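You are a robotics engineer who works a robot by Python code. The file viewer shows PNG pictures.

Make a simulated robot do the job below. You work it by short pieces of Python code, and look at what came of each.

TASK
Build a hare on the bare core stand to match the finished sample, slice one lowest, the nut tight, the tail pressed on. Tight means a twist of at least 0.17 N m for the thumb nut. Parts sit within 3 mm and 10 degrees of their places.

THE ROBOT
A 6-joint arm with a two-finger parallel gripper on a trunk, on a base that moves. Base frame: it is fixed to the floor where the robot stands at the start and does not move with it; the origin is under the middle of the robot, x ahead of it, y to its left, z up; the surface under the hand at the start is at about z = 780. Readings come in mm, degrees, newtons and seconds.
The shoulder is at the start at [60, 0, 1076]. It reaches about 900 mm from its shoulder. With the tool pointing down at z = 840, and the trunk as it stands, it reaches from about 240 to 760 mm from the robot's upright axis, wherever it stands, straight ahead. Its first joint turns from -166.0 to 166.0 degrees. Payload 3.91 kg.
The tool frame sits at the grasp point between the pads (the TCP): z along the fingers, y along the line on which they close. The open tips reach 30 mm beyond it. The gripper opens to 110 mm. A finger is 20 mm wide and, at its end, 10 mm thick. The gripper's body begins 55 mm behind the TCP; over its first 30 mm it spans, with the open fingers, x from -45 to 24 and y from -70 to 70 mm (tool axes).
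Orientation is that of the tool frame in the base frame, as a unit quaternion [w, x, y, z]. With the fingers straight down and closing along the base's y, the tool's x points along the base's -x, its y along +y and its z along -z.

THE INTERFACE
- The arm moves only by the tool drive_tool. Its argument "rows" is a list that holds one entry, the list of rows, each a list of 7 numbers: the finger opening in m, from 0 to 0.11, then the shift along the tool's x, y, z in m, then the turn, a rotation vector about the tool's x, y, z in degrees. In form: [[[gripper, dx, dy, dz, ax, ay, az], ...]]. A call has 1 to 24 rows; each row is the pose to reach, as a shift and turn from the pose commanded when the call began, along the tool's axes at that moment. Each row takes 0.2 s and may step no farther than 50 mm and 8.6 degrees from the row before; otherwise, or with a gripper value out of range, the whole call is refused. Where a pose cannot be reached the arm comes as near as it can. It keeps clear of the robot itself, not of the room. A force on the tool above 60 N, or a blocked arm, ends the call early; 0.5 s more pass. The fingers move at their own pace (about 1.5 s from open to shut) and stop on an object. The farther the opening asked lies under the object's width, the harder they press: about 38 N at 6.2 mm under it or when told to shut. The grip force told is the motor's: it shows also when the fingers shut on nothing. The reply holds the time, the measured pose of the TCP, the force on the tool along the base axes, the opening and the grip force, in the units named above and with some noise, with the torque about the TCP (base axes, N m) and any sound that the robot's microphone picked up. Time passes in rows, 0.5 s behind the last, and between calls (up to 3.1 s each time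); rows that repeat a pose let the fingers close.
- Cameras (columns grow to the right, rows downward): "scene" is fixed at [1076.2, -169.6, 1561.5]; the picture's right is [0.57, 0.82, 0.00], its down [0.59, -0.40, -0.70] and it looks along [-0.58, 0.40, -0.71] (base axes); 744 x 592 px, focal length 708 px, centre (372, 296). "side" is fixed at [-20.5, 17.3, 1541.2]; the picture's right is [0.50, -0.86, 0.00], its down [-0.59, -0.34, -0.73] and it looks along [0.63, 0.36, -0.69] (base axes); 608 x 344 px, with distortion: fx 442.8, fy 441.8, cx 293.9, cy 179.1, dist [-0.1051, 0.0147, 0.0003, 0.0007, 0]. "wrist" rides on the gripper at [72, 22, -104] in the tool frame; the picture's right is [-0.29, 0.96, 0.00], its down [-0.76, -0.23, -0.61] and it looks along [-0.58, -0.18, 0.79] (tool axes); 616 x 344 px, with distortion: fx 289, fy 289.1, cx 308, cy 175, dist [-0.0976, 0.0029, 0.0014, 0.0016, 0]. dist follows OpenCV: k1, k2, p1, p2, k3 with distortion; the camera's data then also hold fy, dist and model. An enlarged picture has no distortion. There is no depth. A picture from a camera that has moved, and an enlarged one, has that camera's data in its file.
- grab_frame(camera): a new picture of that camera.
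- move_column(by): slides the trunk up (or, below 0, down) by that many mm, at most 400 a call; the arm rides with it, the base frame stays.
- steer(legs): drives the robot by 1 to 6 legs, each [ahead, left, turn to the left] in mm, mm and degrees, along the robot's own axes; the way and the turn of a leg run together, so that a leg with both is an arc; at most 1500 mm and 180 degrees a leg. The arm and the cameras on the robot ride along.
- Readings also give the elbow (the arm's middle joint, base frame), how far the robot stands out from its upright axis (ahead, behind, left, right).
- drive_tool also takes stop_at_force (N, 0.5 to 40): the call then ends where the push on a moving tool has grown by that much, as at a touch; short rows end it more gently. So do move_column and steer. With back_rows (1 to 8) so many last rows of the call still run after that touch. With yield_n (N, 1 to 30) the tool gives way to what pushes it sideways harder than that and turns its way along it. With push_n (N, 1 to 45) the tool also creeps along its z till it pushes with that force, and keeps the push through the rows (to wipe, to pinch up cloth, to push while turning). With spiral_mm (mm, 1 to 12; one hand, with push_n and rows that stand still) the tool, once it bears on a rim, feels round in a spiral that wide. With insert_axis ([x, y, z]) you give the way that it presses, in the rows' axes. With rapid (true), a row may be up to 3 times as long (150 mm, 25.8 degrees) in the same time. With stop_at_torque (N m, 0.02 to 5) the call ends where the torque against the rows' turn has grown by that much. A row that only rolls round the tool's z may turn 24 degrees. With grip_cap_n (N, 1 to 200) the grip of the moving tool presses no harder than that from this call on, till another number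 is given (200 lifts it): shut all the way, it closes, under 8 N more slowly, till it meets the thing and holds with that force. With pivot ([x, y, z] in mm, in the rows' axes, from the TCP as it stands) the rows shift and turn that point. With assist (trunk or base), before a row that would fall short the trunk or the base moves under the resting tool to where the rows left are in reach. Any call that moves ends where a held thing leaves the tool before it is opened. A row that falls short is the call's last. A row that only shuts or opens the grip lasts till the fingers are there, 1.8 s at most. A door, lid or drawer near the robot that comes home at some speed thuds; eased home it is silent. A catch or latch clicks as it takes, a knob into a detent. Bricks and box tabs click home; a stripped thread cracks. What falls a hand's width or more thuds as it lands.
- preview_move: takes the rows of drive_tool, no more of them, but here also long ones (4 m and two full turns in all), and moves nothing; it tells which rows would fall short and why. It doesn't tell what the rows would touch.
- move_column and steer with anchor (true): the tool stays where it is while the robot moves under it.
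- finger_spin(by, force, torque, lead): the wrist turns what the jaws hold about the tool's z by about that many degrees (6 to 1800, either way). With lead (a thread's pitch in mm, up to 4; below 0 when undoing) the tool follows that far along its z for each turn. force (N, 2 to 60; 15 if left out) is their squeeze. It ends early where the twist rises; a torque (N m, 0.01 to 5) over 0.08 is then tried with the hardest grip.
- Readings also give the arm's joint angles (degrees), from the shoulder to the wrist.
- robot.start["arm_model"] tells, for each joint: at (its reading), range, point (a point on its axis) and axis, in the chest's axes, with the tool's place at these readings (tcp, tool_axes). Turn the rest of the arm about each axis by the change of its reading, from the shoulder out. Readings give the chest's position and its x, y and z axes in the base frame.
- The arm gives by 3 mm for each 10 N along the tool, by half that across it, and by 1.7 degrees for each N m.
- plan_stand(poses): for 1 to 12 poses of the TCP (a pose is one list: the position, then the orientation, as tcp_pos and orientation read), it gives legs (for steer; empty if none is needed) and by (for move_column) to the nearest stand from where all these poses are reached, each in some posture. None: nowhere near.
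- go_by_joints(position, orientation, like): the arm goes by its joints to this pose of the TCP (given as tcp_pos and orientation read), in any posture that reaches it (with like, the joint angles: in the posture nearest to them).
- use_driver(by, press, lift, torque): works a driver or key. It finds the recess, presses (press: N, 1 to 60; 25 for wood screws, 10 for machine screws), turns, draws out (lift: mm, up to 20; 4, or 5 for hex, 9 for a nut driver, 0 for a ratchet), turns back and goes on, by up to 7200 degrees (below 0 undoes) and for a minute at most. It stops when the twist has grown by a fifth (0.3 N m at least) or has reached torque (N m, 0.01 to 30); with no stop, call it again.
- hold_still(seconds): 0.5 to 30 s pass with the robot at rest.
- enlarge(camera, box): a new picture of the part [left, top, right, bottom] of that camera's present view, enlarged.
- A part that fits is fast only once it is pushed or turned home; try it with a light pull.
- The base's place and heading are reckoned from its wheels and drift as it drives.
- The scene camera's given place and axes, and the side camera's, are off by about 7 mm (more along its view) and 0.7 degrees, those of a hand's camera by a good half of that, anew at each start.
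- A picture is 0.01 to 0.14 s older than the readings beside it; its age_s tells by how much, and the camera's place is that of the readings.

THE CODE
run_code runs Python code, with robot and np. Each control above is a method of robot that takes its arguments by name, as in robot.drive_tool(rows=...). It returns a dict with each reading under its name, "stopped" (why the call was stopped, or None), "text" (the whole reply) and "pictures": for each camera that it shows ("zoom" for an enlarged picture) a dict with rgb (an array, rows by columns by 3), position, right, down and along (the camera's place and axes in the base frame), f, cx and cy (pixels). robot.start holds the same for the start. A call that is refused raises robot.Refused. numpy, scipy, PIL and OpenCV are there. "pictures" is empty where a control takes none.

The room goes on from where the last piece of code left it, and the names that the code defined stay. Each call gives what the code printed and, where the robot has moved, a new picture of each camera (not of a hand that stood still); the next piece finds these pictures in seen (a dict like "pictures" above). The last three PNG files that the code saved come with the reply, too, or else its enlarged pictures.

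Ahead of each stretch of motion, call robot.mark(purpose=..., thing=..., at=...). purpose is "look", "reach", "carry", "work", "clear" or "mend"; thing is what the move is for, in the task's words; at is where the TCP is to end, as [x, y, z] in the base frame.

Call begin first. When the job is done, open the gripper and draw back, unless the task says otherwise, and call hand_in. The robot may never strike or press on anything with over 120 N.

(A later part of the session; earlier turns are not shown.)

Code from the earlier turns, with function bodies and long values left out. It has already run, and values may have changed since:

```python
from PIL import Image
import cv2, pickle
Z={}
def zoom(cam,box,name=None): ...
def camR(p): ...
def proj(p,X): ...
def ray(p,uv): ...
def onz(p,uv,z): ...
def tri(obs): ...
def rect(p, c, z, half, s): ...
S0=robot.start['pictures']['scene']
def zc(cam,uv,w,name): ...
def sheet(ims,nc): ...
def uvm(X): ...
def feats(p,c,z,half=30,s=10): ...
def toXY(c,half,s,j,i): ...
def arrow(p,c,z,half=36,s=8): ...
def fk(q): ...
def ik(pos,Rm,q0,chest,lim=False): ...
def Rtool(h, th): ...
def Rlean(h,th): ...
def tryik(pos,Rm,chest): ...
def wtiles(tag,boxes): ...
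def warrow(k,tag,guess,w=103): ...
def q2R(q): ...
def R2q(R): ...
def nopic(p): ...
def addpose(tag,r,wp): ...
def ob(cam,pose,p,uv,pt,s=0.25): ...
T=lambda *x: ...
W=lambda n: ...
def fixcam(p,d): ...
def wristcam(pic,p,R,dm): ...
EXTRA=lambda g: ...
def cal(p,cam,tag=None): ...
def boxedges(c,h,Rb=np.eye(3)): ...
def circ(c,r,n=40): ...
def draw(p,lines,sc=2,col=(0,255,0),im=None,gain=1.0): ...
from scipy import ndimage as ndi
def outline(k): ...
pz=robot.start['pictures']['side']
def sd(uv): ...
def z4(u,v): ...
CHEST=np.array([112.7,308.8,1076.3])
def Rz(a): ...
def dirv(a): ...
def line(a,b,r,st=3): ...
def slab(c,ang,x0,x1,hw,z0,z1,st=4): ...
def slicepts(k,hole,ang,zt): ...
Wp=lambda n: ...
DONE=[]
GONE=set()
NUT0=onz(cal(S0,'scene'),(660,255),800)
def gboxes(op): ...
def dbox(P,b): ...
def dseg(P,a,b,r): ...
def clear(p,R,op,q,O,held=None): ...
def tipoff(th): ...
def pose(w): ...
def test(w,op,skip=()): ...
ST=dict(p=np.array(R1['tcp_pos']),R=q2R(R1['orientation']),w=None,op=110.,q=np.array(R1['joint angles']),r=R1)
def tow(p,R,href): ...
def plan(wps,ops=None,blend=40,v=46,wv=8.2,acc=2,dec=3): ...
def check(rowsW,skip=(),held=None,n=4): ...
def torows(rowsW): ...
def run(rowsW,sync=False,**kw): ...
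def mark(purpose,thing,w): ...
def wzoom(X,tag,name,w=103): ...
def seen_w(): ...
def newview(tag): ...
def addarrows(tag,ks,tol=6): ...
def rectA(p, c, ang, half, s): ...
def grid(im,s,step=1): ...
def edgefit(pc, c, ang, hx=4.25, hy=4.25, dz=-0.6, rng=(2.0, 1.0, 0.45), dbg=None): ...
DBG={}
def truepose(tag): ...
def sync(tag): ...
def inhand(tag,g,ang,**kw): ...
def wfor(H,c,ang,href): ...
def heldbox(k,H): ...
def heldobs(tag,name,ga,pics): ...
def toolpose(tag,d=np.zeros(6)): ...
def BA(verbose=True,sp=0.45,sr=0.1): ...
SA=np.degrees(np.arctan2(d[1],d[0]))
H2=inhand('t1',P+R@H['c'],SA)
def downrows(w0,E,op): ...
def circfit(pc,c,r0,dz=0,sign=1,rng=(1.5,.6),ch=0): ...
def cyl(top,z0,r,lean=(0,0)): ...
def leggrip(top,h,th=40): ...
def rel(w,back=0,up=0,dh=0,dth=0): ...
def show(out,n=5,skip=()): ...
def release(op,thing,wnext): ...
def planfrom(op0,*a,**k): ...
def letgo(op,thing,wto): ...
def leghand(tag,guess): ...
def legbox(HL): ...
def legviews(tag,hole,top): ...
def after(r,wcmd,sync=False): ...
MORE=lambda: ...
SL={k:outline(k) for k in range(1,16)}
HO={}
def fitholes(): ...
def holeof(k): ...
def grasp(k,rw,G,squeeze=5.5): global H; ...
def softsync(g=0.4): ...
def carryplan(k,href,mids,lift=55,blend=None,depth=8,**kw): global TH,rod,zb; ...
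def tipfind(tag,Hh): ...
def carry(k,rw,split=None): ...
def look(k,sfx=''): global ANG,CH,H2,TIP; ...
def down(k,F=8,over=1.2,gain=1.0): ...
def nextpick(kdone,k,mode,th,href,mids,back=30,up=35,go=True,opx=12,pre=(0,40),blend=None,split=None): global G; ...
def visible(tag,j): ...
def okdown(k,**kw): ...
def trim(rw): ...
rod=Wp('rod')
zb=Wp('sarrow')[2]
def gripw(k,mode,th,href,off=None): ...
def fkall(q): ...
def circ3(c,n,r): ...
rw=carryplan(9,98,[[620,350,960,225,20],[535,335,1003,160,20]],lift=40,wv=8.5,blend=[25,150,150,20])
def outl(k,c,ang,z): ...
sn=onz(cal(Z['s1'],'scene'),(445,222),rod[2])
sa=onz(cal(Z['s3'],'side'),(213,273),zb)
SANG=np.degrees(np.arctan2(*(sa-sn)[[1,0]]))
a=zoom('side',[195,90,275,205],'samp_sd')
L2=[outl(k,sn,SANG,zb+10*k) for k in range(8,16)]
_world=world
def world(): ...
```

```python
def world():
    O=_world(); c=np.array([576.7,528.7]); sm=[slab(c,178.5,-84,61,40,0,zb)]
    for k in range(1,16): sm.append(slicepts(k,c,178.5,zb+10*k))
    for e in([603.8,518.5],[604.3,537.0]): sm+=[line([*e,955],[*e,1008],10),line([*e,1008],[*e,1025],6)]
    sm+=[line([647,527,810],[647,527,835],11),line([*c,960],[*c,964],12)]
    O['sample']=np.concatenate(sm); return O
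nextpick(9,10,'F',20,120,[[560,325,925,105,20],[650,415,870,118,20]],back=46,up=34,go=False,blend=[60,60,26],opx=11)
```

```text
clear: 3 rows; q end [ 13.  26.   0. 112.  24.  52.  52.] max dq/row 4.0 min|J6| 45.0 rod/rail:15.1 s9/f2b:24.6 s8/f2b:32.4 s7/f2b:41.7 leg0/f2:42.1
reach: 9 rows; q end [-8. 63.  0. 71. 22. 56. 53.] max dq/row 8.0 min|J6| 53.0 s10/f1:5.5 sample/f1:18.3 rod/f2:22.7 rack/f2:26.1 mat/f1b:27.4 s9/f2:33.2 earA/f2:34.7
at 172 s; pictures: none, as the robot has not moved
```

```python
r=nextpick(9,10,'F',20,120,[[560,325,925,105,20],[650,415,870,118,20]],back=46,up=34,blend=[60,60,26],opx=11)
rw=carryplan(10,278,[[615,395,960,165,20],[535,360,1003,220,20]],lift=40,wv=8.5,blend=[25,150,150,20])
```

```text
clear: 3 rows; q end [ 13.  26.   0. 112.  24.  52.  52.] max dq/row 4.0 min|J6| 45.0 rod/rail:15.1 s9/f2b:24.6 s8/f2b:32.4 s7/f2b:41.7 leg0/f2:42.1
reach: 9 rows; q end [-8. 63.  0. 71. 22. 56. 53.] max dq/row 8.0 min|J6| 53.0 s10/f1:5.5 sample/f1:18.3 rod/f2:22.7 rack/f2:26.1 mat/f1b:27.4 s9/f2:33.2 earA/f2:34.7
t 173.6 tip [488.4 305.8 921.8  98.9  20.1] err [-0.7  0.3 -0.1] [-0.01 -0.25  0.29] F [1.2, -0.8, 0.6] M [-0.01, 0.0, 0.01] op 43.8 0.0 chest [113.5, 308.6, 1075.7] 
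t 177.7 tip [659.7 443.  793.4 121.1  20.1] err [-0.3 -0.5  2.3] [ 0.02  0.11 -0.14] F [0.7, 0.3, 0.4] M [0.01, 0.01, -0.01] op 27.1 22.5 chest [113.8, 309.4, 1076.0] 
g10 cam in tool [  73.4   22.7 -104.3] rot diff [-0.06  0.12  0.01]
hole [657.38 447.62 799.26] ang -58.46 size -0.42 res 0.01 51 in tool [-3.47  0.33 25.99]
25 rows; q end [-22.  18.   0. 112. -23.  58. -62.] max dq/row 7.0 min|J6| 57.0 rod/f1:9.5 sample/f1:18.4 rack/f2:34.2 mat/f1b:37.2 earA/rail:46.8 s9/held:71.6 earB/rail:77.0
held-rod on the way 31.4 last rows [(13.4, 34.6), (5.7, 35.4), (0.5, 32.5), (0.0, 18.0), (0.0, 9.0), (0.0, 3.0), (0.0, 0.0)]
at 178 s; pictures: scene, wrist, side, 311_zoom.png
```

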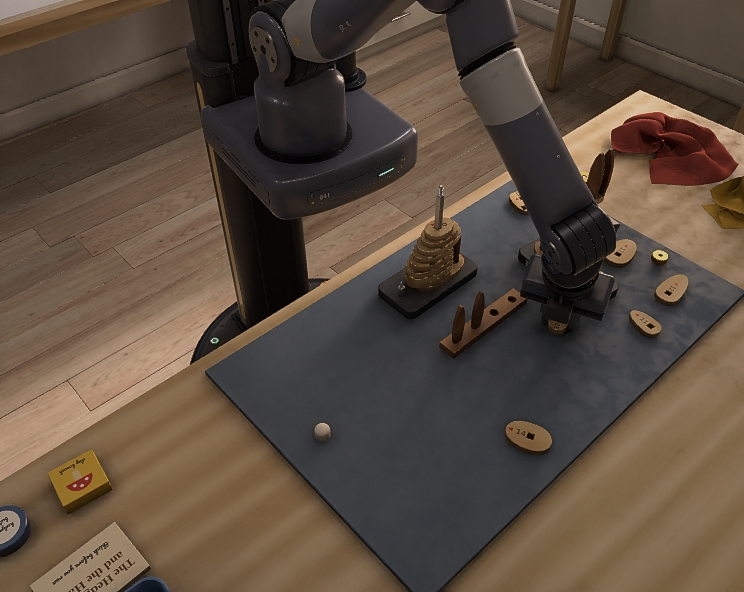

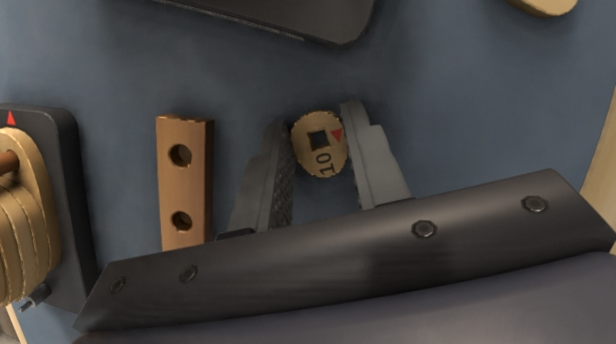

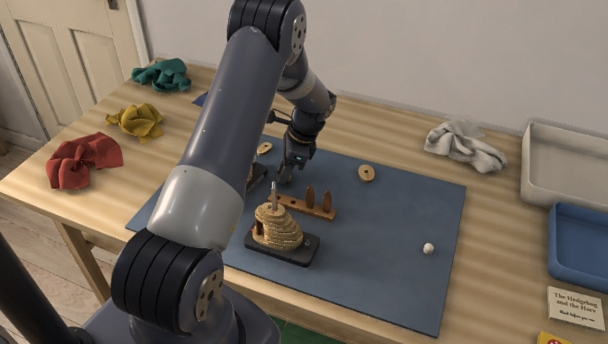

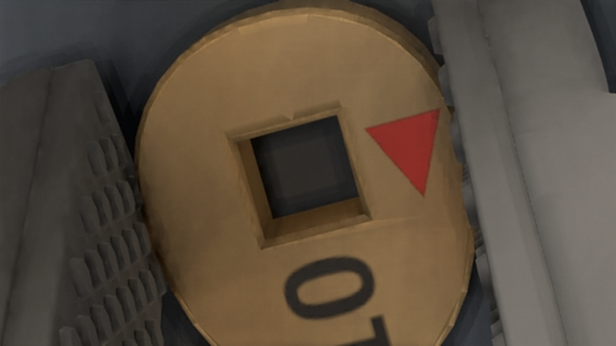

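```python
def edgefit(pc,c,ang,hx=4.25,hy=4.25,dz=-0.6,rng=(2.0,1.0,0.4),dbg=None,s0=0.09):
    c=np.array(c,float)+[0,0,dz]; s=30; hx+=s0; hy+=s0
    for it,rg in enumerate(rng):
        half=max(hx,hy)+4; im=rectA(pc,c,ang,half,s).astype(np.float32); g=cv2.GaussianBlur(im[...,0],(0,0),2); n=g.shape[0]; m=(n-1)/2
        gi,gj=np.gradient(g); A=[];b=[];wt=[]; v=Rz(ang).T@(pc['position']-c)
        for ax,sg in((0,1),(0,-1),(1,1),(1,-1)):
            hh,ht=(hx,hy) if ax==0 else (hy,hx); near=sg*v[ax]>0
            for t in np.linspace(-ht+1.0,ht-1.0,15):
                d=np.arange(-rg,rg+1e-6,1/s); nrm=sg*(hh+d)
                x,y=(nrm,np.full_like(d,t)) if ax==0 else (np.full_like(d,t),nrm)
                G=-sg*ndi.map_coordinates(gi if ax==0 else gj,[m-x*s,m-y*s],order=1)
                i=G.argmax()
                if G[i]<0.5: continue
                e=d[i]
                if 0<i<len(d)-1: e+=0.5*(G[i-1]-G[i+1])/(G[i-1]-2*G[i]+G[i+1])/s
                A.append([sg,0,-sg*t,1] if ax==0 else [0,sg,sg*t,1]); b.append(e); wt.append(1 if (near or it==len(rng)-1) else 0.05)
        A=np.array(A,float); b=np.array(b); wt=np.array(wt); x=np.zeros(4)
        for k in range(25):
            r_=A@x-b; w=wt/(1+(r_/max(0.1,1.0*0.7**k))**2)
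            x=np.linalg.solve(A.T@(A*w[:,None])+np.diag([1e-6,1e-6,1e-3,300 if it<len(rng)-1 else 5]),A.T@(w*b))
        c=c+Rz(ang)@[x[0],x[1],0]; ang+=np.degrees(x[2])
    resd=A@x-b
    if dbg:
        im=rectA(pc,c,ang,half,s); m=(im.shape[0]-1)/2
        cv2.rectangle(im,(int(m-hy*s),int(m-hx*s)),(int(m+hy*s),int(m+hx*s)),(0,255,0),1); DBG[dbg]=im
    return c-[0,0,dz],ang,round(x[3],2),round(float(np.median(abs(resd))),3),int((abs(resd)<.15).sum())
H=inhand('g10',*HO[10]); print(HO[10]); Image.fromarray(DBG['a']).save('o1.png')
rw=carryplan(10,278,[[615,395,960,165,20],[535,360,1003,220,20]],lift=40,wv=8.5,blend=[25,150,150,20])
```

```text
hole [657.39 446.47 799.26] ang -58.7 size 0.07 res 0.014 59 in tool [-4.4  -0.26 25.65]
(array([657.88939131, 447.01844926, 799.26296102]), np.float64(-58.75437292958888))
25 rows; q end [-22.  17.   0. 112. -23.  58. -62.] max dq/row 7.0 min|J6| 57.0 rod/f2:9.4 sample/f1:18.4 rack/f2:34.2 mat/f1b:37.2 earA/rail:46.8 s9/held:71.6 earB/rail:77.0
held-rod on the way 31.5 last rows [(13.5, 34.6), (5.7, 35.4), (0.5, 32.6), (0.0, 18.0), (0.0, 9.0), (0.0, 3.0), (0.0, 0.0)]
at 178 s; pictures: o1.png
```

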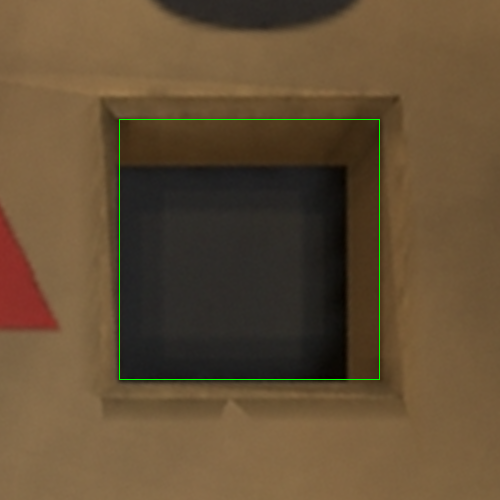

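```python
def okdown(k,**kw):
    off=(TIP-CH)[:2]
    if np.linalg.norm(off)<2.2 and abs(ANG-SA)<2.5 and np.linalg.norm((TIP-rod)[:2])<2.0 and np.linalg.norm(H2['c']-H['c'])<0.6: return down(k,**kw)
    print('NOT going down',off,ANG,H2['c']-H['c'])
rw=trim(rw); carry(10,rw); r=okdown(10,over=1.5,gain=0.75)
```

```text
t 182.9 tip [479.5 358.2 971.5 277.9  20.3] err [-0.6  0.5 -1.4] [-0.1  -0.26  0.12] F [-0.1, 0.0, 0.1] M [-0.01, -0.05, 0.01] op 27.1 22.2 chest [112.8, 309.2, 1075.0] 
t10 cam in tool [  72.6   22.3 -105.8] rot diff [-0.19  0.1   0.07]
14 [-0.09  0.56  0.  ] 20.8
hole [480.07 354.7  977.51] ang 97.51 size 0.06 res 0.028 44 in tool [-4.44 -0.24 25.64]
tip [480.87 354.37 970.9 ] score 63 seen 1.00 tip-hole [ 0.79 -0.33 -6.61]
12 rows; q end [-22.  28.   0. 115. -28.  45. -55.] max dq/row 2.0 min|J6| 45.0 rod/f1b:5.1 s9/f2b:29.5 s8/f2b:39.5 leg1/f2:44.1 leg0/f1:44.2
t 186.8 tip [480.2 357.8 900.3 278.2  20.1] err [-0.5  0.3 -0.9] [ 0.06 -0.19 -0.01] F [0.4, 0.7, -0.1] M [0.03, -0.03, 0.02] op 27.1 22.8 chest [112.9, 309.2, 1075.0] 
slice top [480.9 354.1 906.3] wanted 907.3
at 187 s; pictures: scene, wrist, side, o1.png
```

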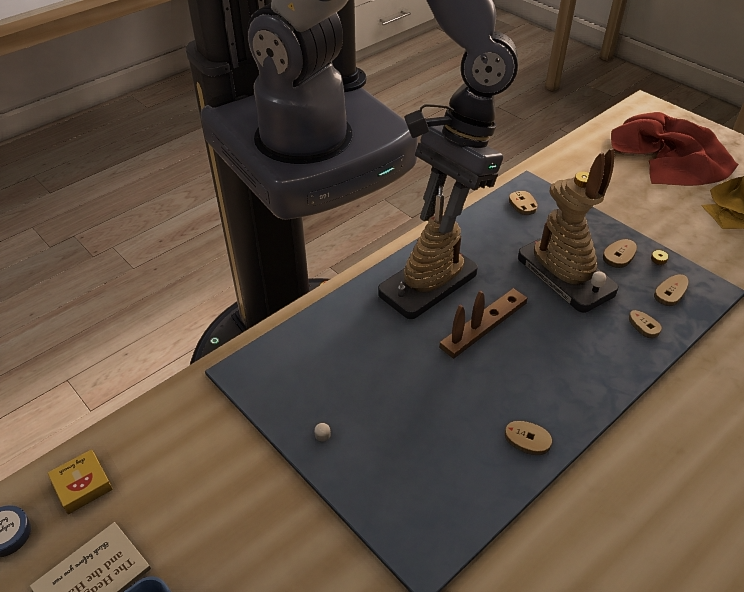

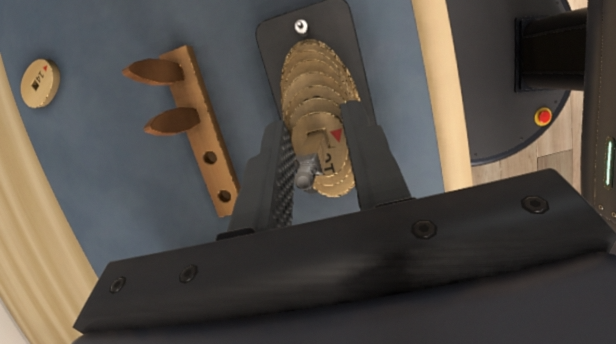

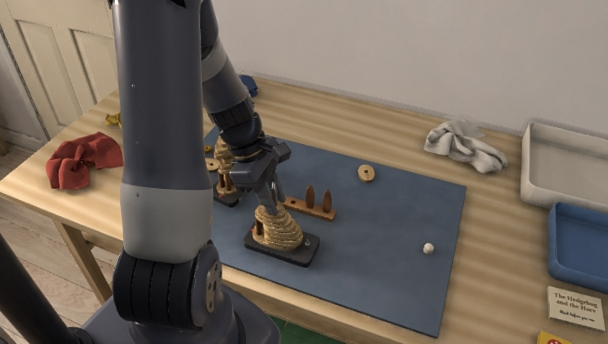

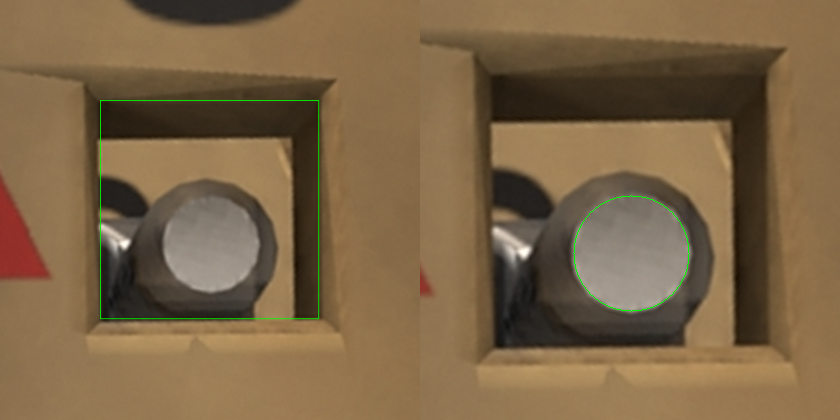

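```python
zc('scene',proj(cal(S0,'scene'),[481,354,890]),124,'d10_sc')
if 10 not in DONE: DONE.append(10)
C_=CHEST.copy()
for dz in (0,70):
    CHEST=C_+[0,0,dz]; print('trunk +',dz)
    for k,mode,ths in ((11,'B',(0,8)),(12,'B',(0,35)),(12,'F',(15,)),(13,'B',(0,)),(14,'B',(0,12)),(15,'B',(15,))):
        for th in ths:
            print(k,mode,end=' '); test(gripw(k,mode,th,180),SL[k]['w']+12,skip=(f's{k}','mat')+tuple(f's{j}' for j in range(8,k)))
    for h in (100,180,260): print('nut',end=' '); test([*NUT0[:2],793,h,0],36,skip=('nut','mat','s12','s13'))
CHEST=C_
```

```text
trunk + 0
11 B [738. 548. 791. 177.   0.] [-23.  72.   0.  47.   0.  61.  25.] sample/fore:15.7 s12/f1:29.3 s13/f1b:108.8 nut/f1b:112.7 rack/rail:144.3
11 B [738. 548. 791. 177.   8.] [-22.  76.   0.  39.   3.  72.  23.] sample/fore:16.5 s12/f1:26.8 s13/f1:104.2 nut/f1:110.4 rack/f2b:144.1
12 B [709. 624. 791. 101.   0.] [-30.  73.   0.  45.   0.  62. 109.] sample/fore:9.5 nut/f2:42.9 s13/f2b:45.8 rack/rail:177.3 rod/fore:185.5
12 B [709. 624. 791. 101.  35.] [-19.  73.   0.  53.  43.  57.  73.] sample/fore:12.7 nut/f2:37.9 s13/f2:45.8 rack/body:139.1 rod/fore:139.8
12 F [708. 628. 791. 281.  15.] [-35.  77.   0.  37. -14.  73. -61.] sample/fore:29.6 nut/f1b:44.8 s13/f1b:45.1 rack/f1:181.3 rod/fore:201.1
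13 B [606. 628. 791. 102.   0.] [-36.  62.   0.  69.   0.  48. 114.] nut/f1:18.3 sample/fore:23.1 s15/f2b:120.7 rack/motor:159.4 stand/rail:191.1
14 B [779. 277. 791. 210.   0.] [  3.  71.   0.  50.  -0.  59. -33.] earB/cam:97.7 earA/cam:119.0 rack/f1b:130.6 rod/fore:157.5 sample/fore:193.3
14 B [782. 278. 791. 210.  12.] [  1.  77.   0.  36.  -6.  77. -29.] earB/cam:119.4 rack/f1:127.8 earA/rail:134.7 rod/fore:148.1 sample/fore:176.7
15 B [416. 599. 791. 165.  15.] [-43.  51.   0.  99.  21.  39.  42.] sample/wrist:51.0 stand/rail:139.1 s7/body:140.5 leg0/body:143.5 s1/rail:145.2
nut [647. 675. 793. 100.   0.] [-38.  70.   0.  52.   0.  58. 118.] sample/fore:49.4 s11/motor:116.0 s15/rail:171.9 rack/motor:206.8 rod/fore:217.3
nut [647. 675. 793. 180.   0.] [-38.  70.   0.  52.   0.  58.  38.] sample/fore:49.4 s11/f2b:101.0 s15/cam:184.5 rack/rail:195.6 rod/fore:217.3
nut [647. 675. 793. 260.   0.] [-38.  70.   0.  52.   0.  58. -42.] sample/cam:34.9 s11/f2b:106.9 s15/rail:170.6 rack/cam:192.9 rod/fore:217.3
trunk + 70
11 B [738. 548. 791. 177.   0.] [-23.  80.   0.  44.   0.  56.  25.] sample/fore:23.1 s12/f1:29.3 s13/f1b:108.8 nut/f1b:112.7 rack/rail:144.3
11 B [738. 548. 791. 177.   8.] [-22.  84.   0.  35.   4.  68.  23.] sample/fore:26.3 s12/f1:26.8 s13/f1:104.2 nut/f1:110.4 rack/f2b:144.1
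12 B [709. 624. 791. 101.   0.] [-30.  81.   0.  41.   0.  58. 109.] sample/fore:20.0 nut/f2:42.9 s13/f2b:45.8 rack/rail:177.3 rod/fore:202.2
12 B [709. 624. 791. 101.  35.] [-19.  82.   0.  48.  45.  54.  69.] sample/fore:16.9 nut/f2:37.9 s13/f2:45.8 rack/body:139.1 rod/fore:153.2
12 F [708. 628. 791. 281.  15.] [-35.  86.   0.  33. -15.  69. -60.] sample/fore:30.8 nut/f1b:44.8 s13/f1b:45.1 rack/f1:181.3 rod/fore:209.2
13 B [606. 628. 791. 102.   0.] [-36.  71.   0.  67.   0.  43. 114.] nut/f1:18.3 sample/fore:21.3 s15/f2b:120.7 rack/motor:159.4 stand/rail:191.1
14 B [779. 277. 791. 210.   0.] [  3.  79.   0.  46.  -0.  55. -33.] earB/cam:97.7 earA/cam:119.0 rack/f1b:130.6 rod/fore:176.6 stand/cam:193.8
14 B [782. 278. 791. 210.  12.] [  1.  85.   0.  32.  -6.  73. -29.] earB/cam:119.4 rack/f1:127.8 earA/rail:134.7 rod/fore:163.3 sample/fore:182.3
15 B [416. 599. 791. 165.  15.] [-43.  62.   0.  96.  25.  32.  37.] sample/wrist:51.0 stand/rail:139.1 s7/body:140.5 leg0/body:143.5 s1/rail:145.2
nut [647. 675. 793. 100.   0.] [-38.  78.   0.  49.   0.  53. 118.] sample/fore:54.3 s11/motor:116.0 s15/rail:171.9 rack/motor:206.8 rod/fore:233.3
nut [647. 675. 793. 180.   0.] [-38.  78.   0.  49.   0.  53.  38.] sample/fore:54.3 s11/f2b:101.0 s15/cam:184.5 rack/rail:195.6 rod/fore:233.3
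nut [647. 675. 793. 260.   0.] [-38.  78.   0.  49.   0.  53. -42.] sample/cam:34.9 s11/f2b:106.9 s15/rail:170.6 rack/cam:192.9 stand/cam:228.2
at 187 s; pictures: 320_zoom.png
```

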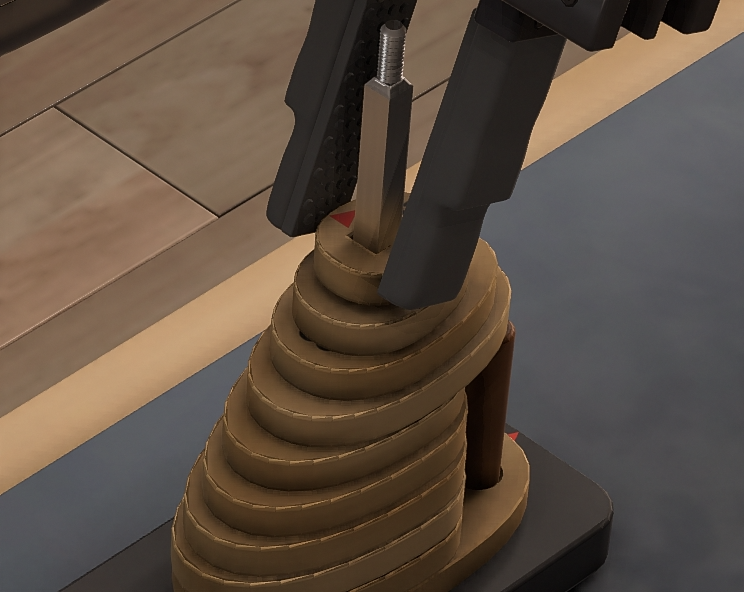

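```python
w0=ST['w'].copy(); op=SL[10]['w']+11
mark('clear','slice ten',rel(w0,0,70))
r=run([np.r_[w0,op]])
r=robot.move_column(by=70)
CHEST=CHEST+[0,0,70]
after(r,np.r_[rel(w0,0,70),op]); softsync()
print(r['text'])
G=gripw(11,'B',8,180)
wps=[[478,385,1000,268,14],[600,395,985,225,8],[735,490,900,185,8],rel(G,0,40),G]
rw=plan(wps,[41]*5,blend=[30,100,80,26],acc=1,dec=3.5); check(rw,n=7,skip=('mat',))
```

```text
t 187.7 tip [479.7 357.4 899.8 278.2  20.2] err [-0.9 -0.1 -1.4] [-0.11 -0.04 -0.04] F [-0.2, 1.1, 0.6] M [0.0, -0.03, -0.03] op 39.1 0.0 chest [112.8, 309.2, 1075.0]  mean force: [0.2, 0.05, -0.01]
t 189.2 tip [480.1 357.3 969.3 278.2  20.2] err [-0.5 -0.1 -1.9] [-0.11 -0.04 -0.04] F [0.2, 0.5, -1.3] M [0.04, 0.0, -0.01] op 39.1 0.0 chest [112.9, 309.7, 1145.8] 
time_s: 189.2
tcp_pos: [479.5, 358.5, 1001.0]
orientation: [0.115, 0.744, -0.645, 0.133]
ft_force: [0.2, 0.5, -1.3]
moment: [0.04, 0.0, -0.01]
opening: 39.1
finger_force: 0.0
joint angles: [-21.8, 27.9, 0.0, 115.7, -28.5, 44.8, -54.5]
elbow: [307.8, 360.5, 1482.7]
trunk travel left (down, up): [-586.0, 4.0]
robot x, y, heading: [109.9, 307.4, 0.1]
stands out: [423.0, 296.0, 296.0, 296.0]
chest position: [112.9, 309.7, 1145.8]
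chest axes: [[1.0, 0.0008, -0.0004], [-0.0008, 1.0, -0.0007], [0.0004, 0.0007, 1.0]]
16 rows; q end [-22.  84.   0.  35.   4.  68.  23.] max dq/row 10.0 min|J6| 47.0 s11/f2:5.6 rod/f1:19.9 sample/fore:26.0 s12/f1:27.2 s10/f1:70.2 s9/f1:80.0 s8/f2:89.9
at 189 s; pictures: scene, wrist, side
```

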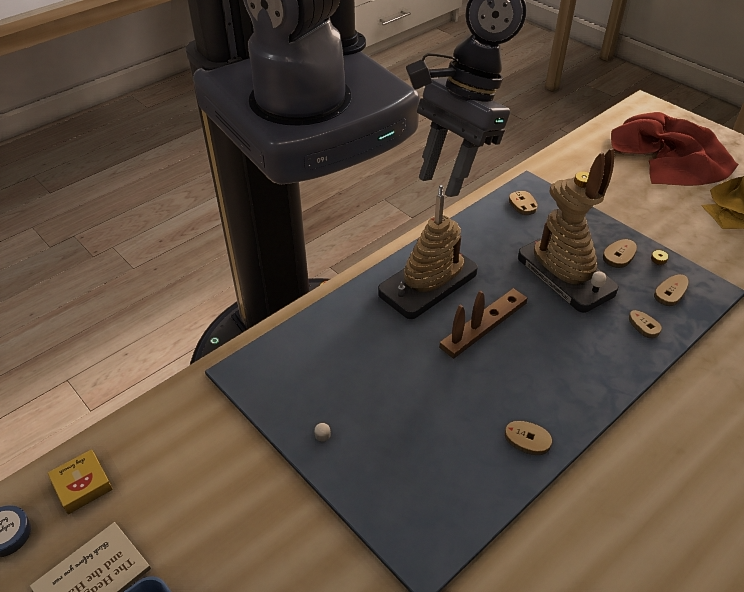

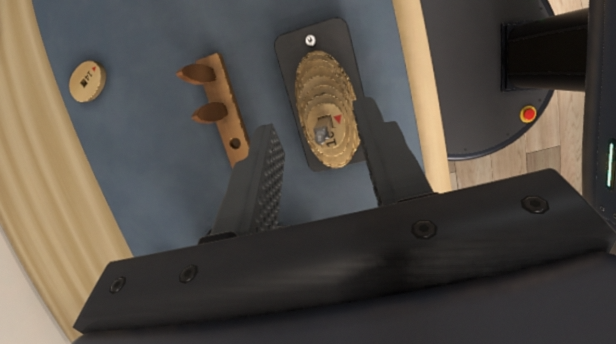

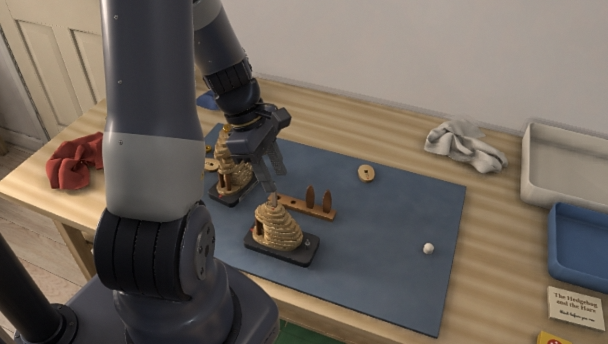

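```python
r=grasp(11,rw,G); GONE.add(11); softsync()
rw=carryplan(11,98,[[700,470,960,160,8],[570,385,1003,125,8]],lift=50,wv=8.4,blend=[30,120,120,20],depth=3)
```

```text
t 193.4 tip [740.  549.4 790.  177.4   8. ] err [ 1.8  1.3 -1.1] [ 0.05  0.03 -0.13] F [0.8, 1.0, 0.9] M [0.02, 0.0, 0.01] op 29.1 17.6 chest [115.2, 310.1, 1146.7] 
g11 cam in tool [  73.1   23.4 -104.7] rot diff [-0.1   0.07  0.19]
hole [740.1  549.73 799.26] ang 177.94 size 0.04 res 0.037 48 in tool [-5.48  0.02 20.53]
17 rows; q end [ -4.  27.   0. 117.  13.  38.  76.] max dq/row 9.0 min|J6| 38.0 rod/f1:9.0 sample/fore:31.7 s12/f1:35.0 mat/f1b:37.2 s10/held:56.6 s9/held:66.6 s8/held:76.6
held-rod on the way 24.8 last rows [(47.1, 37.3), (19.7, 36.6), (1.4, 32.4), (0.0, 18.0), (0.0, 9.0), (0.0, 3.0), (0.0, 0.0)]
at 193 s; pictures: scene, wrist, side, 326_zoom.png
```

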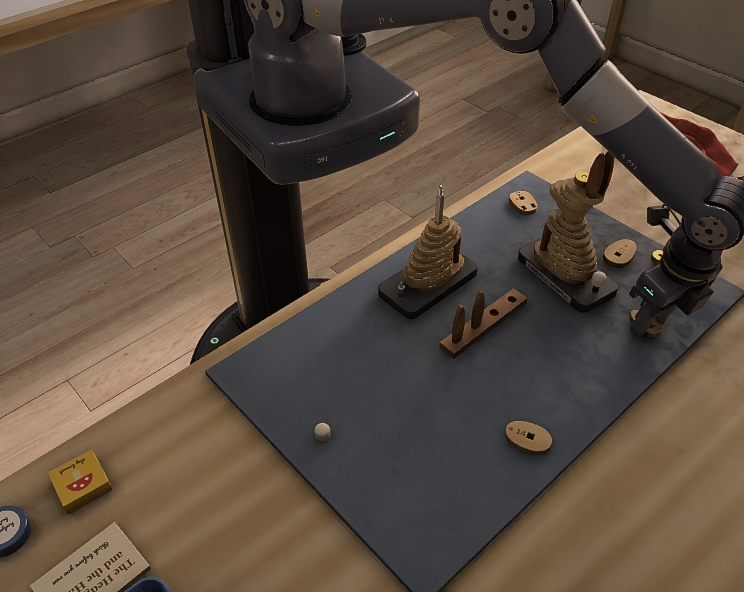

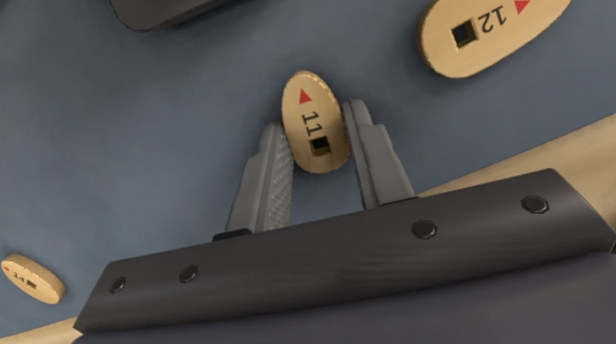

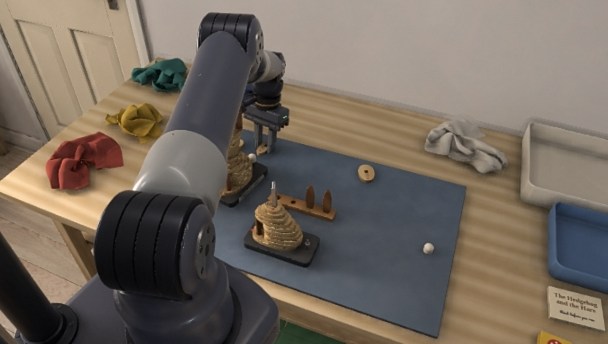

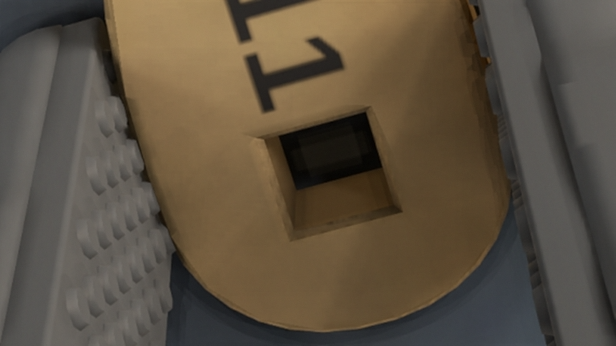

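```python
carry(11,rw); r=okdown(11,over=1.8,gain=0.75)
```

```text
t 197.1 tip [480.2 352.7 965.1  97.5   8.1] err [-0.7 -1.4  0.8] [ 0.08 -0.36  0.17] F [0.7, -0.8, 0.4] M [-0.04, -0.04, -0.02] op 28.8 22.9 chest [113.1, 309.8, 1146.5] 
t11 cam in tool [  73.1   22.7 -105.5] rot diff [0.03 0.16 0.14]
14 [0.55 0.16 0.  ] 20.7
hole [479.97 353.02 974.69] ang 97.81 size 0.01 res 0.021 46 in tool [-5.33  0.   20.56]
tip [480.39 354.16 970.9 ] score 21 seen 0.97 tip-hole [ 0.42  1.14 -3.79]
11 rows; q end [ -4.  37.   0. 117.  18.  27.  70.] max dq/row 2.0 min|J6| 27.0 rod/f2:6.0 s10/f2b:24.9 s9/f1b:34.9 leg0/f2:42.7 leg1/f1:42.7
t 200.9 tip [481.1 353.5 907.8  97.5   8.1] err [-0.1 -1.5  2.6] [ 0.07 -0.2   0.04] F [0.6, 1.6, 1.9] M [0.03, 0.01, 0.0] op 28.8 22.7 chest [113.1, 309.9, 1146.5] stopped in row 11: the force on the tool changed by as much as was ask
slice top [481.  353.6 917.3] wanted 917.3
at 201 s; pictures: scene, wrist, side, o1.png
```

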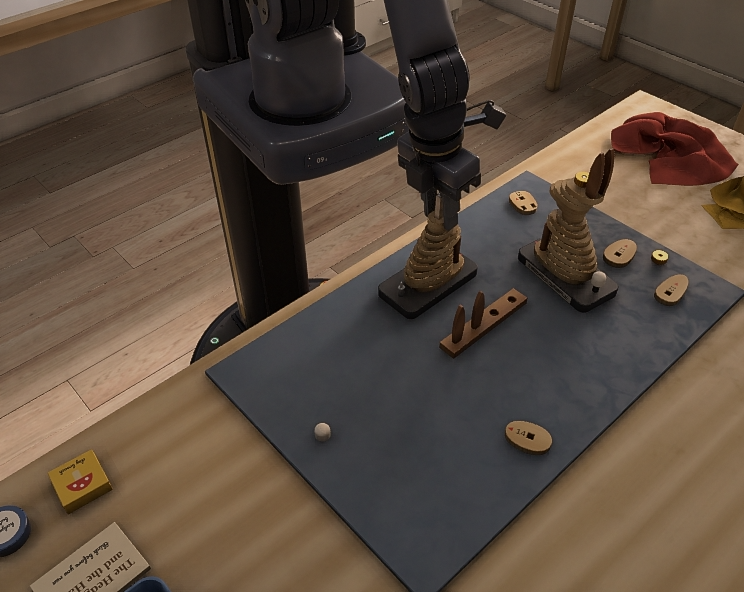

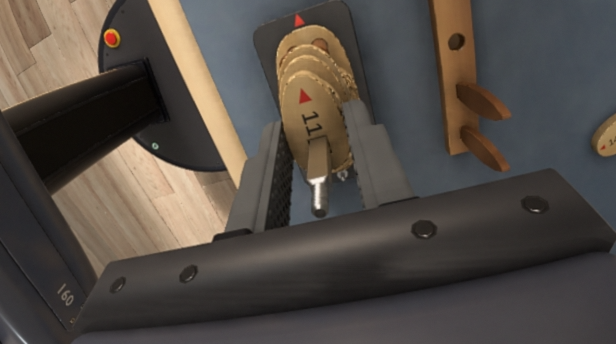

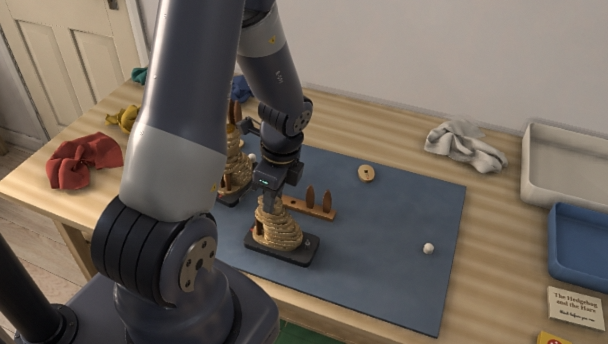

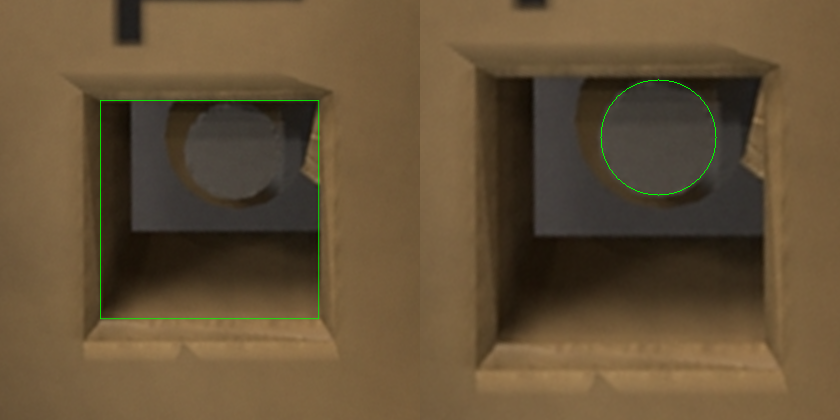

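```python
M12=[[560,390,1000,99,4],[700,480,975,101,0],[715,605,885,101,0]]
nextpick(11,12,'B',0,100,M12,back=0,up=72,go=False,blend=[80,100,60,26])
```

```text
clear: 4 rows; q end [ -3.  24.   0. 116.  12.  41.  77.] max dq/row 5.0 min|J6| 29.0 rod/f2:14.0 s11/f2b:25.4 s10/f2b:35.4 s9/f2b:44.7 leg0/f2:53.0
reach: 13 rows; q end [-30.  81.   0.  41.   0.  58. 109.] max dq/row 9.0 min|J6| 42.0 s12/f2:5.9 rod/f2:12.6 sample/fore:18.3 mat/f1b:29.8 nut/f2:42.9 s13/f2b:45.8 s11/f2:65.3
at 201 s; pictures: none, as the robot has not moved
```

```python
r=nextpick(11,12,'B',0,100,M12,back=0,up=80,blend=[80,100,60,26])
rw=carryplan(12,98,[[712,560,960,101,0],[660,420,1005,100,0]],lift=70,wv=8.4,blend=[35,80,120,20],depth=1.5)
```

```text
clear: 4 rows; q end [ -3.  23.   0. 116.  12.  43.  77.] max dq/row 6.0 min|J6| 29.0 rod/f2:14.0 s11/f2b:26.1 s10/f2b:36.1 s9/f2b:45.5 leg0/f2:53.8
reach: 13 rows; q end [-30.  81.   0.  41.   0.  58. 109.] max dq/row 9.0 min|J6| 44.0 s12/f2:5.9 sample/fore:18.3 rod/f2:18.8 mat/f1b:29.8 nut/f2:42.9 s13/f2b:45.8 s11/f2:72.1
t 202.8 tip [481.4 354.9 986.5  97.5   8.1] err [ 0.2  1.3 -1.2] [ 0.03 -0.2  -0.  ] F [-0.5, -0.6, 0.3] M [0.01, 0.0, -0.01] op 39.9 0.0 chest [113.0, 309.8, 1146.5] 
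t 207.3 tip [708.7 624.5 788.7 101.2   0. ] err [-0.2  0.  -2.4] [-0.02  0.16 -0.15] F [0.2, -0.1, 0.7] M [-0.05, 0.0, -0.02] op 34.8 22.3 chest [114.6, 309.9, 1145.3] 
g12 cam in tool [  73.1   21.8 -106.9] rot diff [ 0.1   0.04 -0.05]
13 [0.14 0.5  0.  ] 21.3
hole [708.94 622.87 799.26] ang 102.54 size 0.0 res 0.037 46 in tool [-1.81  0.05 19.51]
17 rows; q end [ -9.  27.   0. 117.   0.  36.  92.] max dq/row 9.0 min|J6| 36.0 rod/f1:10.6 nut/held:22.4 sample/fore:23.8 mat/f1b:37.5 s11/f1:44.6 s10/f1:54.6 s13/f2:55.1
held-rod on the way 22.8 last rows [(73.2, 38.7), (29.9, 37.1), (2.0, 31.9), (0.0, 18.0), (0.0, 9.0), (0.0, 3.0), (0.0, 0.0)]
at 207 s; pictures: scene, wrist, side, 337_zoom.png, 338_zoom.png
```

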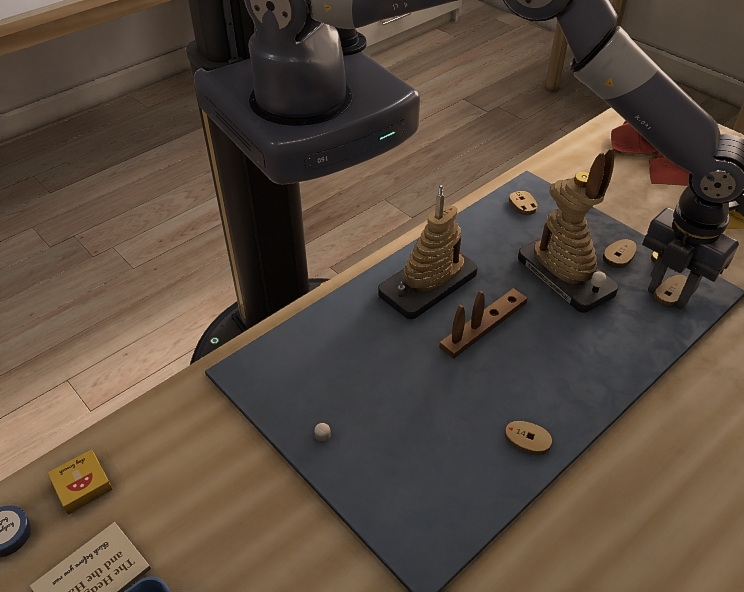

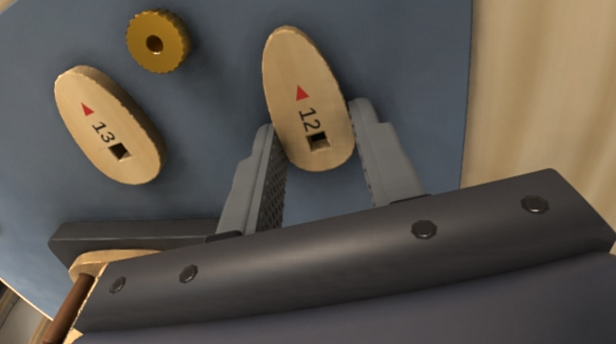

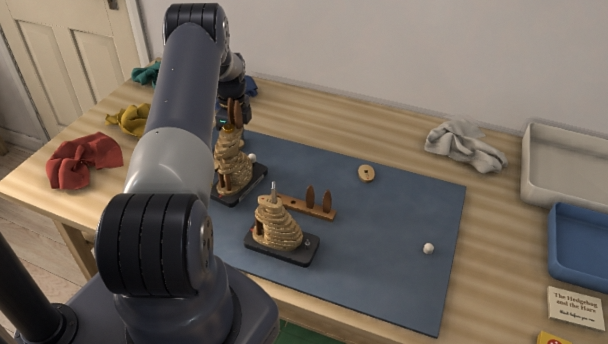

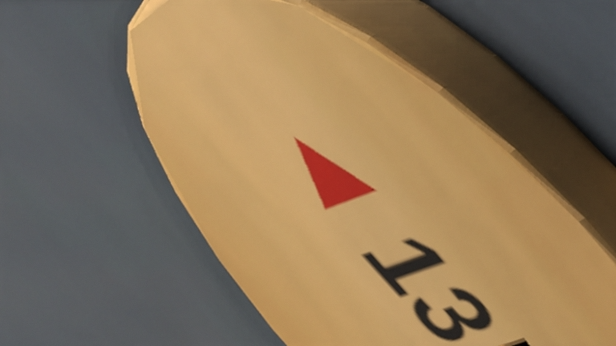

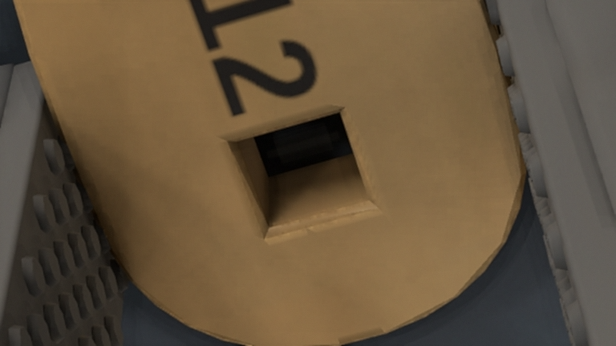

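```python
def arrowyaw(tag,Hh,d=25.7):
    P,R=truepose(tag); c=P+R@Hh['c']; g=c+R@Hh['R']@[d,0,0]
    p=wzoom(g,tag,tag+'_ar'); a=arrow(cal(p,'wrist',tag),g,g[2],half=14); v=a[0]-c
    ang=np.degrees(np.arctan2(v[1],v[0])); print('arrow dist',np.linalg.norm(v).round(2),'yaw',round(ang,2),'area',round(float(a[1]),1)); 
    Hh['R']=R.T@Rz(ang) if tag[0]=='g' else Hh['R']; return ang
arrowyaw('g12',H)
wzoom(NUT0,'g12','g12_nut'); zc('scene',(660,255),124,'nut_sc')
Image.fromarray(DBG['a']).save('o1.png'); Image.fromarray(Z['g12_nut']['rgb']).save('o2.png'); Image.fromarray(Z['sc12']['rgb']).save('o3.png')
```

```text
arrow dist 25.32 yaw 102.5 area 21.6
at 207 s; pictures: o1.png, o2.png, o3.png
```

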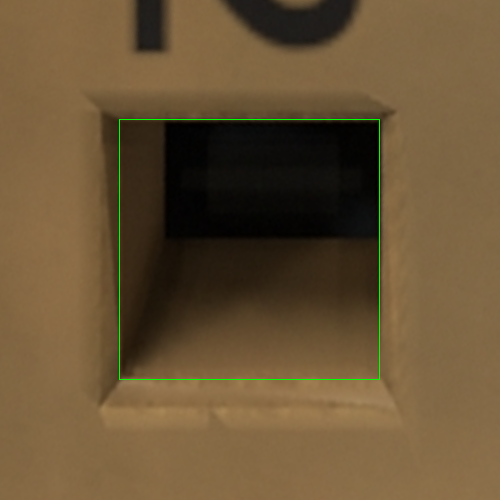

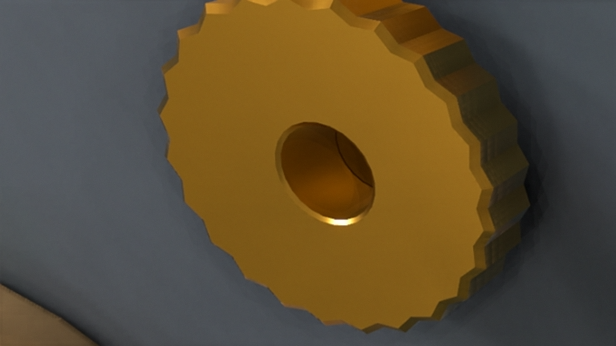

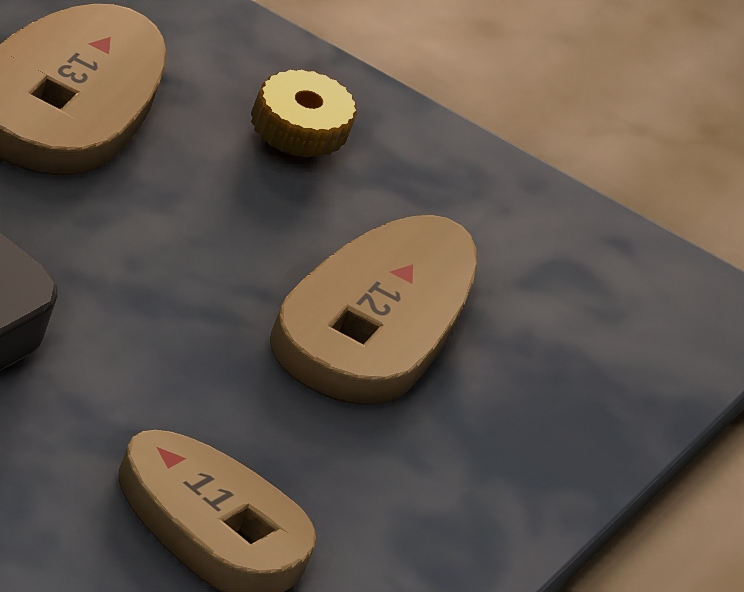

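```python
rw=carryplan(12,98,[[712,560,960,101,0],[660,420,1005,100,0]],lift=70,wv=8.4,blend=[35,80,120,20],depth=2)
carry(12,rw); r=okdown(12,over=1.5,gain=0.75)
```

```text
17 rows; q end [ -9.  27.   0. 117.   0.  37.  92.] max dq/row 9.0 min|J6| 37.0 rod/f1:10.8 nut/held:22.4 sample/fore:23.8 mat/f1b:37.5 s11/f1:45.1 s13/f2:55.1 s10/f1:55.1
held-rod on the way 23.3 last rows [(73.3, 38.5), (29.9, 37.0), (2.0, 31.9), (0.0, 18.0), (0.0, 9.0), (0.0, 3.0), (0.0, 0.0)]
t 211.0 tip [479.4 354.8 963.8  96.8  -0.2] err [-0.9 -1.1  1.4] [-0.29  0.22  0.13] F [-0.9, 0.3, 0.0] M [0.02, -0.04, -0.01] op 34.8 22.4 chest [112.8, 310.5, 1145.9] 
t12 cam in tool [  73.6   21.2 -104.5] rot diff [-0.13  0.18 -0.04]
14 [ 0.69 -0.38  0.  ] 20.7
hole [479.52 353.07 974.2 ] ang 97.81 size -0.01 res 0.016 54 in tool [-1.79  0.09 19.51]
tip [480.51 353.59 970.9 ] score 48 seen 1.00 tip-hole [ 0.99  0.52 -3.3 ]
10 rows; q end [ -9.  35.   0. 117.   0.  27.  92.] max dq/row 2.0 min|J6| 27.0 rod/f2:8.7 s11/f2b:24.7 s10/f2b:34.7 s9/f2b:44.7 leg0/f2:50.8
t 214.0 tip [480.9 356.3 916.2  96.8  -0.2] err [-0.2  0.   2.2] [-0.29  0.22 -0.03] F [-0.3, 0.3, 5.2] M [-0.01, 0.06, -0.01] op 34.8 22.3 chest [112.7, 310.5, 1146.0] 
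slice top [481.2 354.4 926.7] wanted 927.3
at 214 s; pictures: scene, wrist, side, o1.png
```

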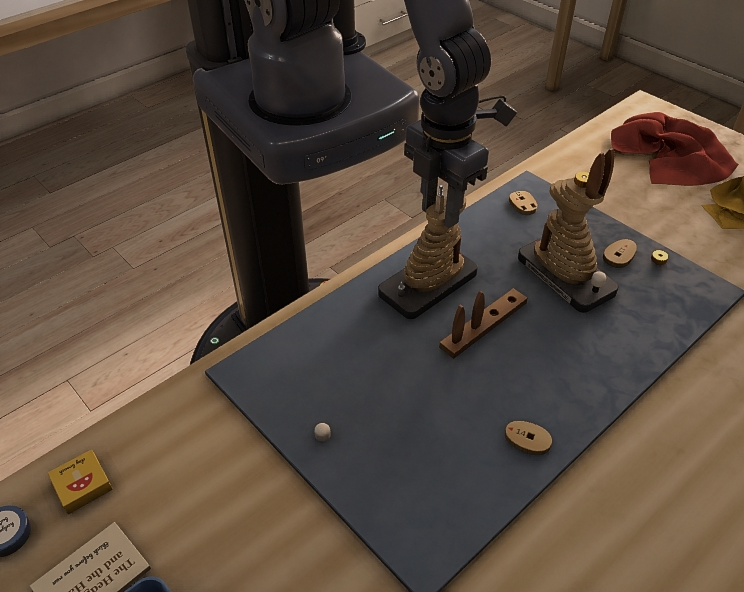

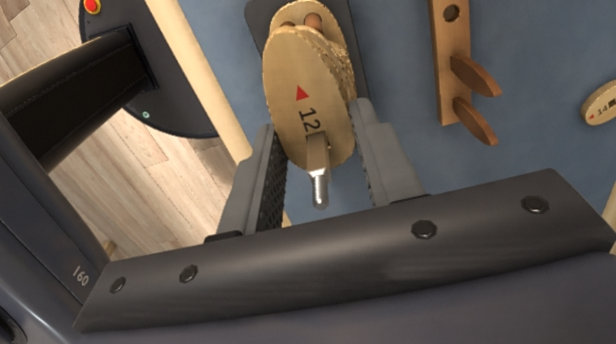

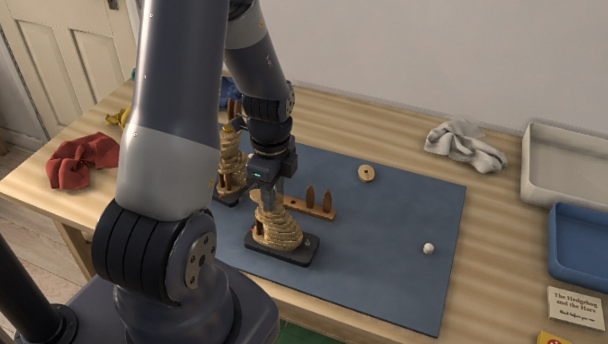

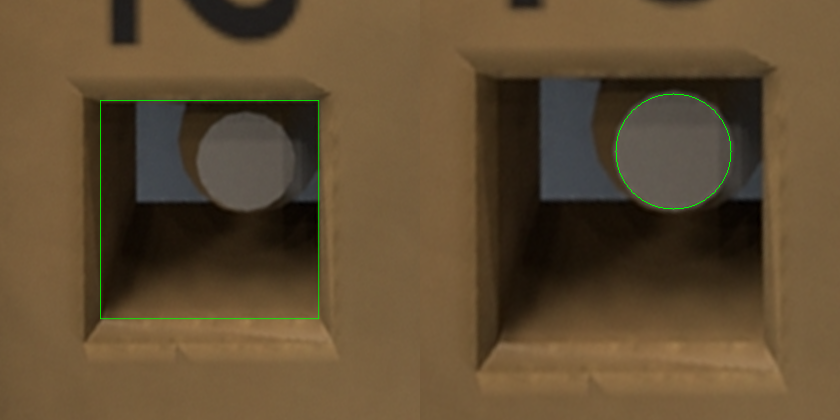

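```python
NUT1=tri([(cal(Z['sc12'],'scene'),(309,99.5)),(cal(Z['g12_nut'],'wrist','g12'),(326,173))]); print(NUT1); NUT0=NUT1[0]
M13=[[505,560,1005,99,0],[596,640,950,102,0]]
nextpick(12,13,'B',0,100,M13,back=0,up=74,go=False,blend=[90,70,26],opx=11,pre=(-6,50))
```

```text
(array([648.5127801 , 676.54972004, 802.62735547]), [0.01950322107303073, 0.019503221073010266])
clear: 4 rows; q end [ -9.  23.   0. 116.   0.  42.  92.] max dq/row 6.0 min|J6| 29.0 rod/f2:16.5 s12/f2b:22.3 s11/f2b:32.7 s10/f2b:42.7 s9/f2b:52.2
reach: 13 rows; q end [-36.  71.   0.  67.   0.  43. 114.] max dq/row 8.0 min|J6| 42.0 s13/f2:5.5 nut/f1:19.9 sample/fore:25.6 rod/f2:25.8 mat/f1b:29.8 s12/f2:61.9 s11/f2:72.0
at 214 s; pictures: none, as the robot has not moved
```

```python
r=nextpick(12,13,'B',0,100,M13,back=0,up=74,blend=[90,70,26],opx=11,pre=(-6,50))
arrowyaw('g13',H)
rw=carryplan(13,98,[[590,642,970,102,0],[500,560,1008,99,0]],lift=60,wv=8.4,blend=[30,70,90,20],depth=2)
```

```text
clear: 4 rows; q end [ -9.  23.   0. 116.   0.  42.  92.] max dq/row 6.0 min|J6| 29.0 rod/f2:16.5 s12/f2b:22.3 s11/f2b:32.7 s10/f2b:42.7 s9/f2b:52.2
reach: 13 rows; q end [-36.  71.   0.  67.   0.  43. 114.] max dq/row 8.0 min|J6| 42.0 s13/f2:5.5 nut/f1:19.9 sample/fore:25.6 rod/f2:25.8 mat/f1b:29.8 s12/f2:61.9 s11/f2:72.0
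t 217.1 tip [482.6 356.  987.9  96.8  -0.2] err [ 1.5 -0.3 -0.1] [-0.29  0.22 -0.03] F [0.0, -0.1, -1.3] M [-0.02, -0.01, 0.01] op 45.9 0.0 chest [112.8, 310.5, 1145.9] 
t 220.8 tip [606.6 630.3 790.2 102.3  -0.3] err [ 0.6  2.  -0.8] [-0.23 -0.11  0.22] F [-0.1, 0.6, -0.1] M [0.03, -0.03, 0.0] op 40.9 28.4 chest [112.9, 310.5, 1145.6] 
g13 cam in tool [  72.9   21.8 -105.6] rot diff [0.14 0.2  0.14]
15 [0.66 0.68 0.  ] 20.6
hole [606.98 627.96 799.26] ang 102.41 size -0.0 res 0.027 48 in tool [-2.55 -0.01 20.85]
arrow dist 25.42 yaw 102.73 area 21.6
16 rows; q end [ -9.  26.   0. 117.  -0.  37.  92.] max dq/row 9.0 min|J6| 37.0 rod/f2:14.0 nut/held:19.5 sample/fore:29.4 s12/held:35.6 mat/f1b:38.4 s11/held:45.6 s10/held:55.6
held-rod on the way 23.7 last rows [(76.4, 39.1), (31.5, 37.3), (2.4, 32.3), (0.0, 18.0), (0.0, 9.0), (0.0, 3.0), (0.0, 0.0)]
at 221 s; pictures: scene, wrist, side, 352_zoom.png, 353_zoom.png, 354_zoom.png
```

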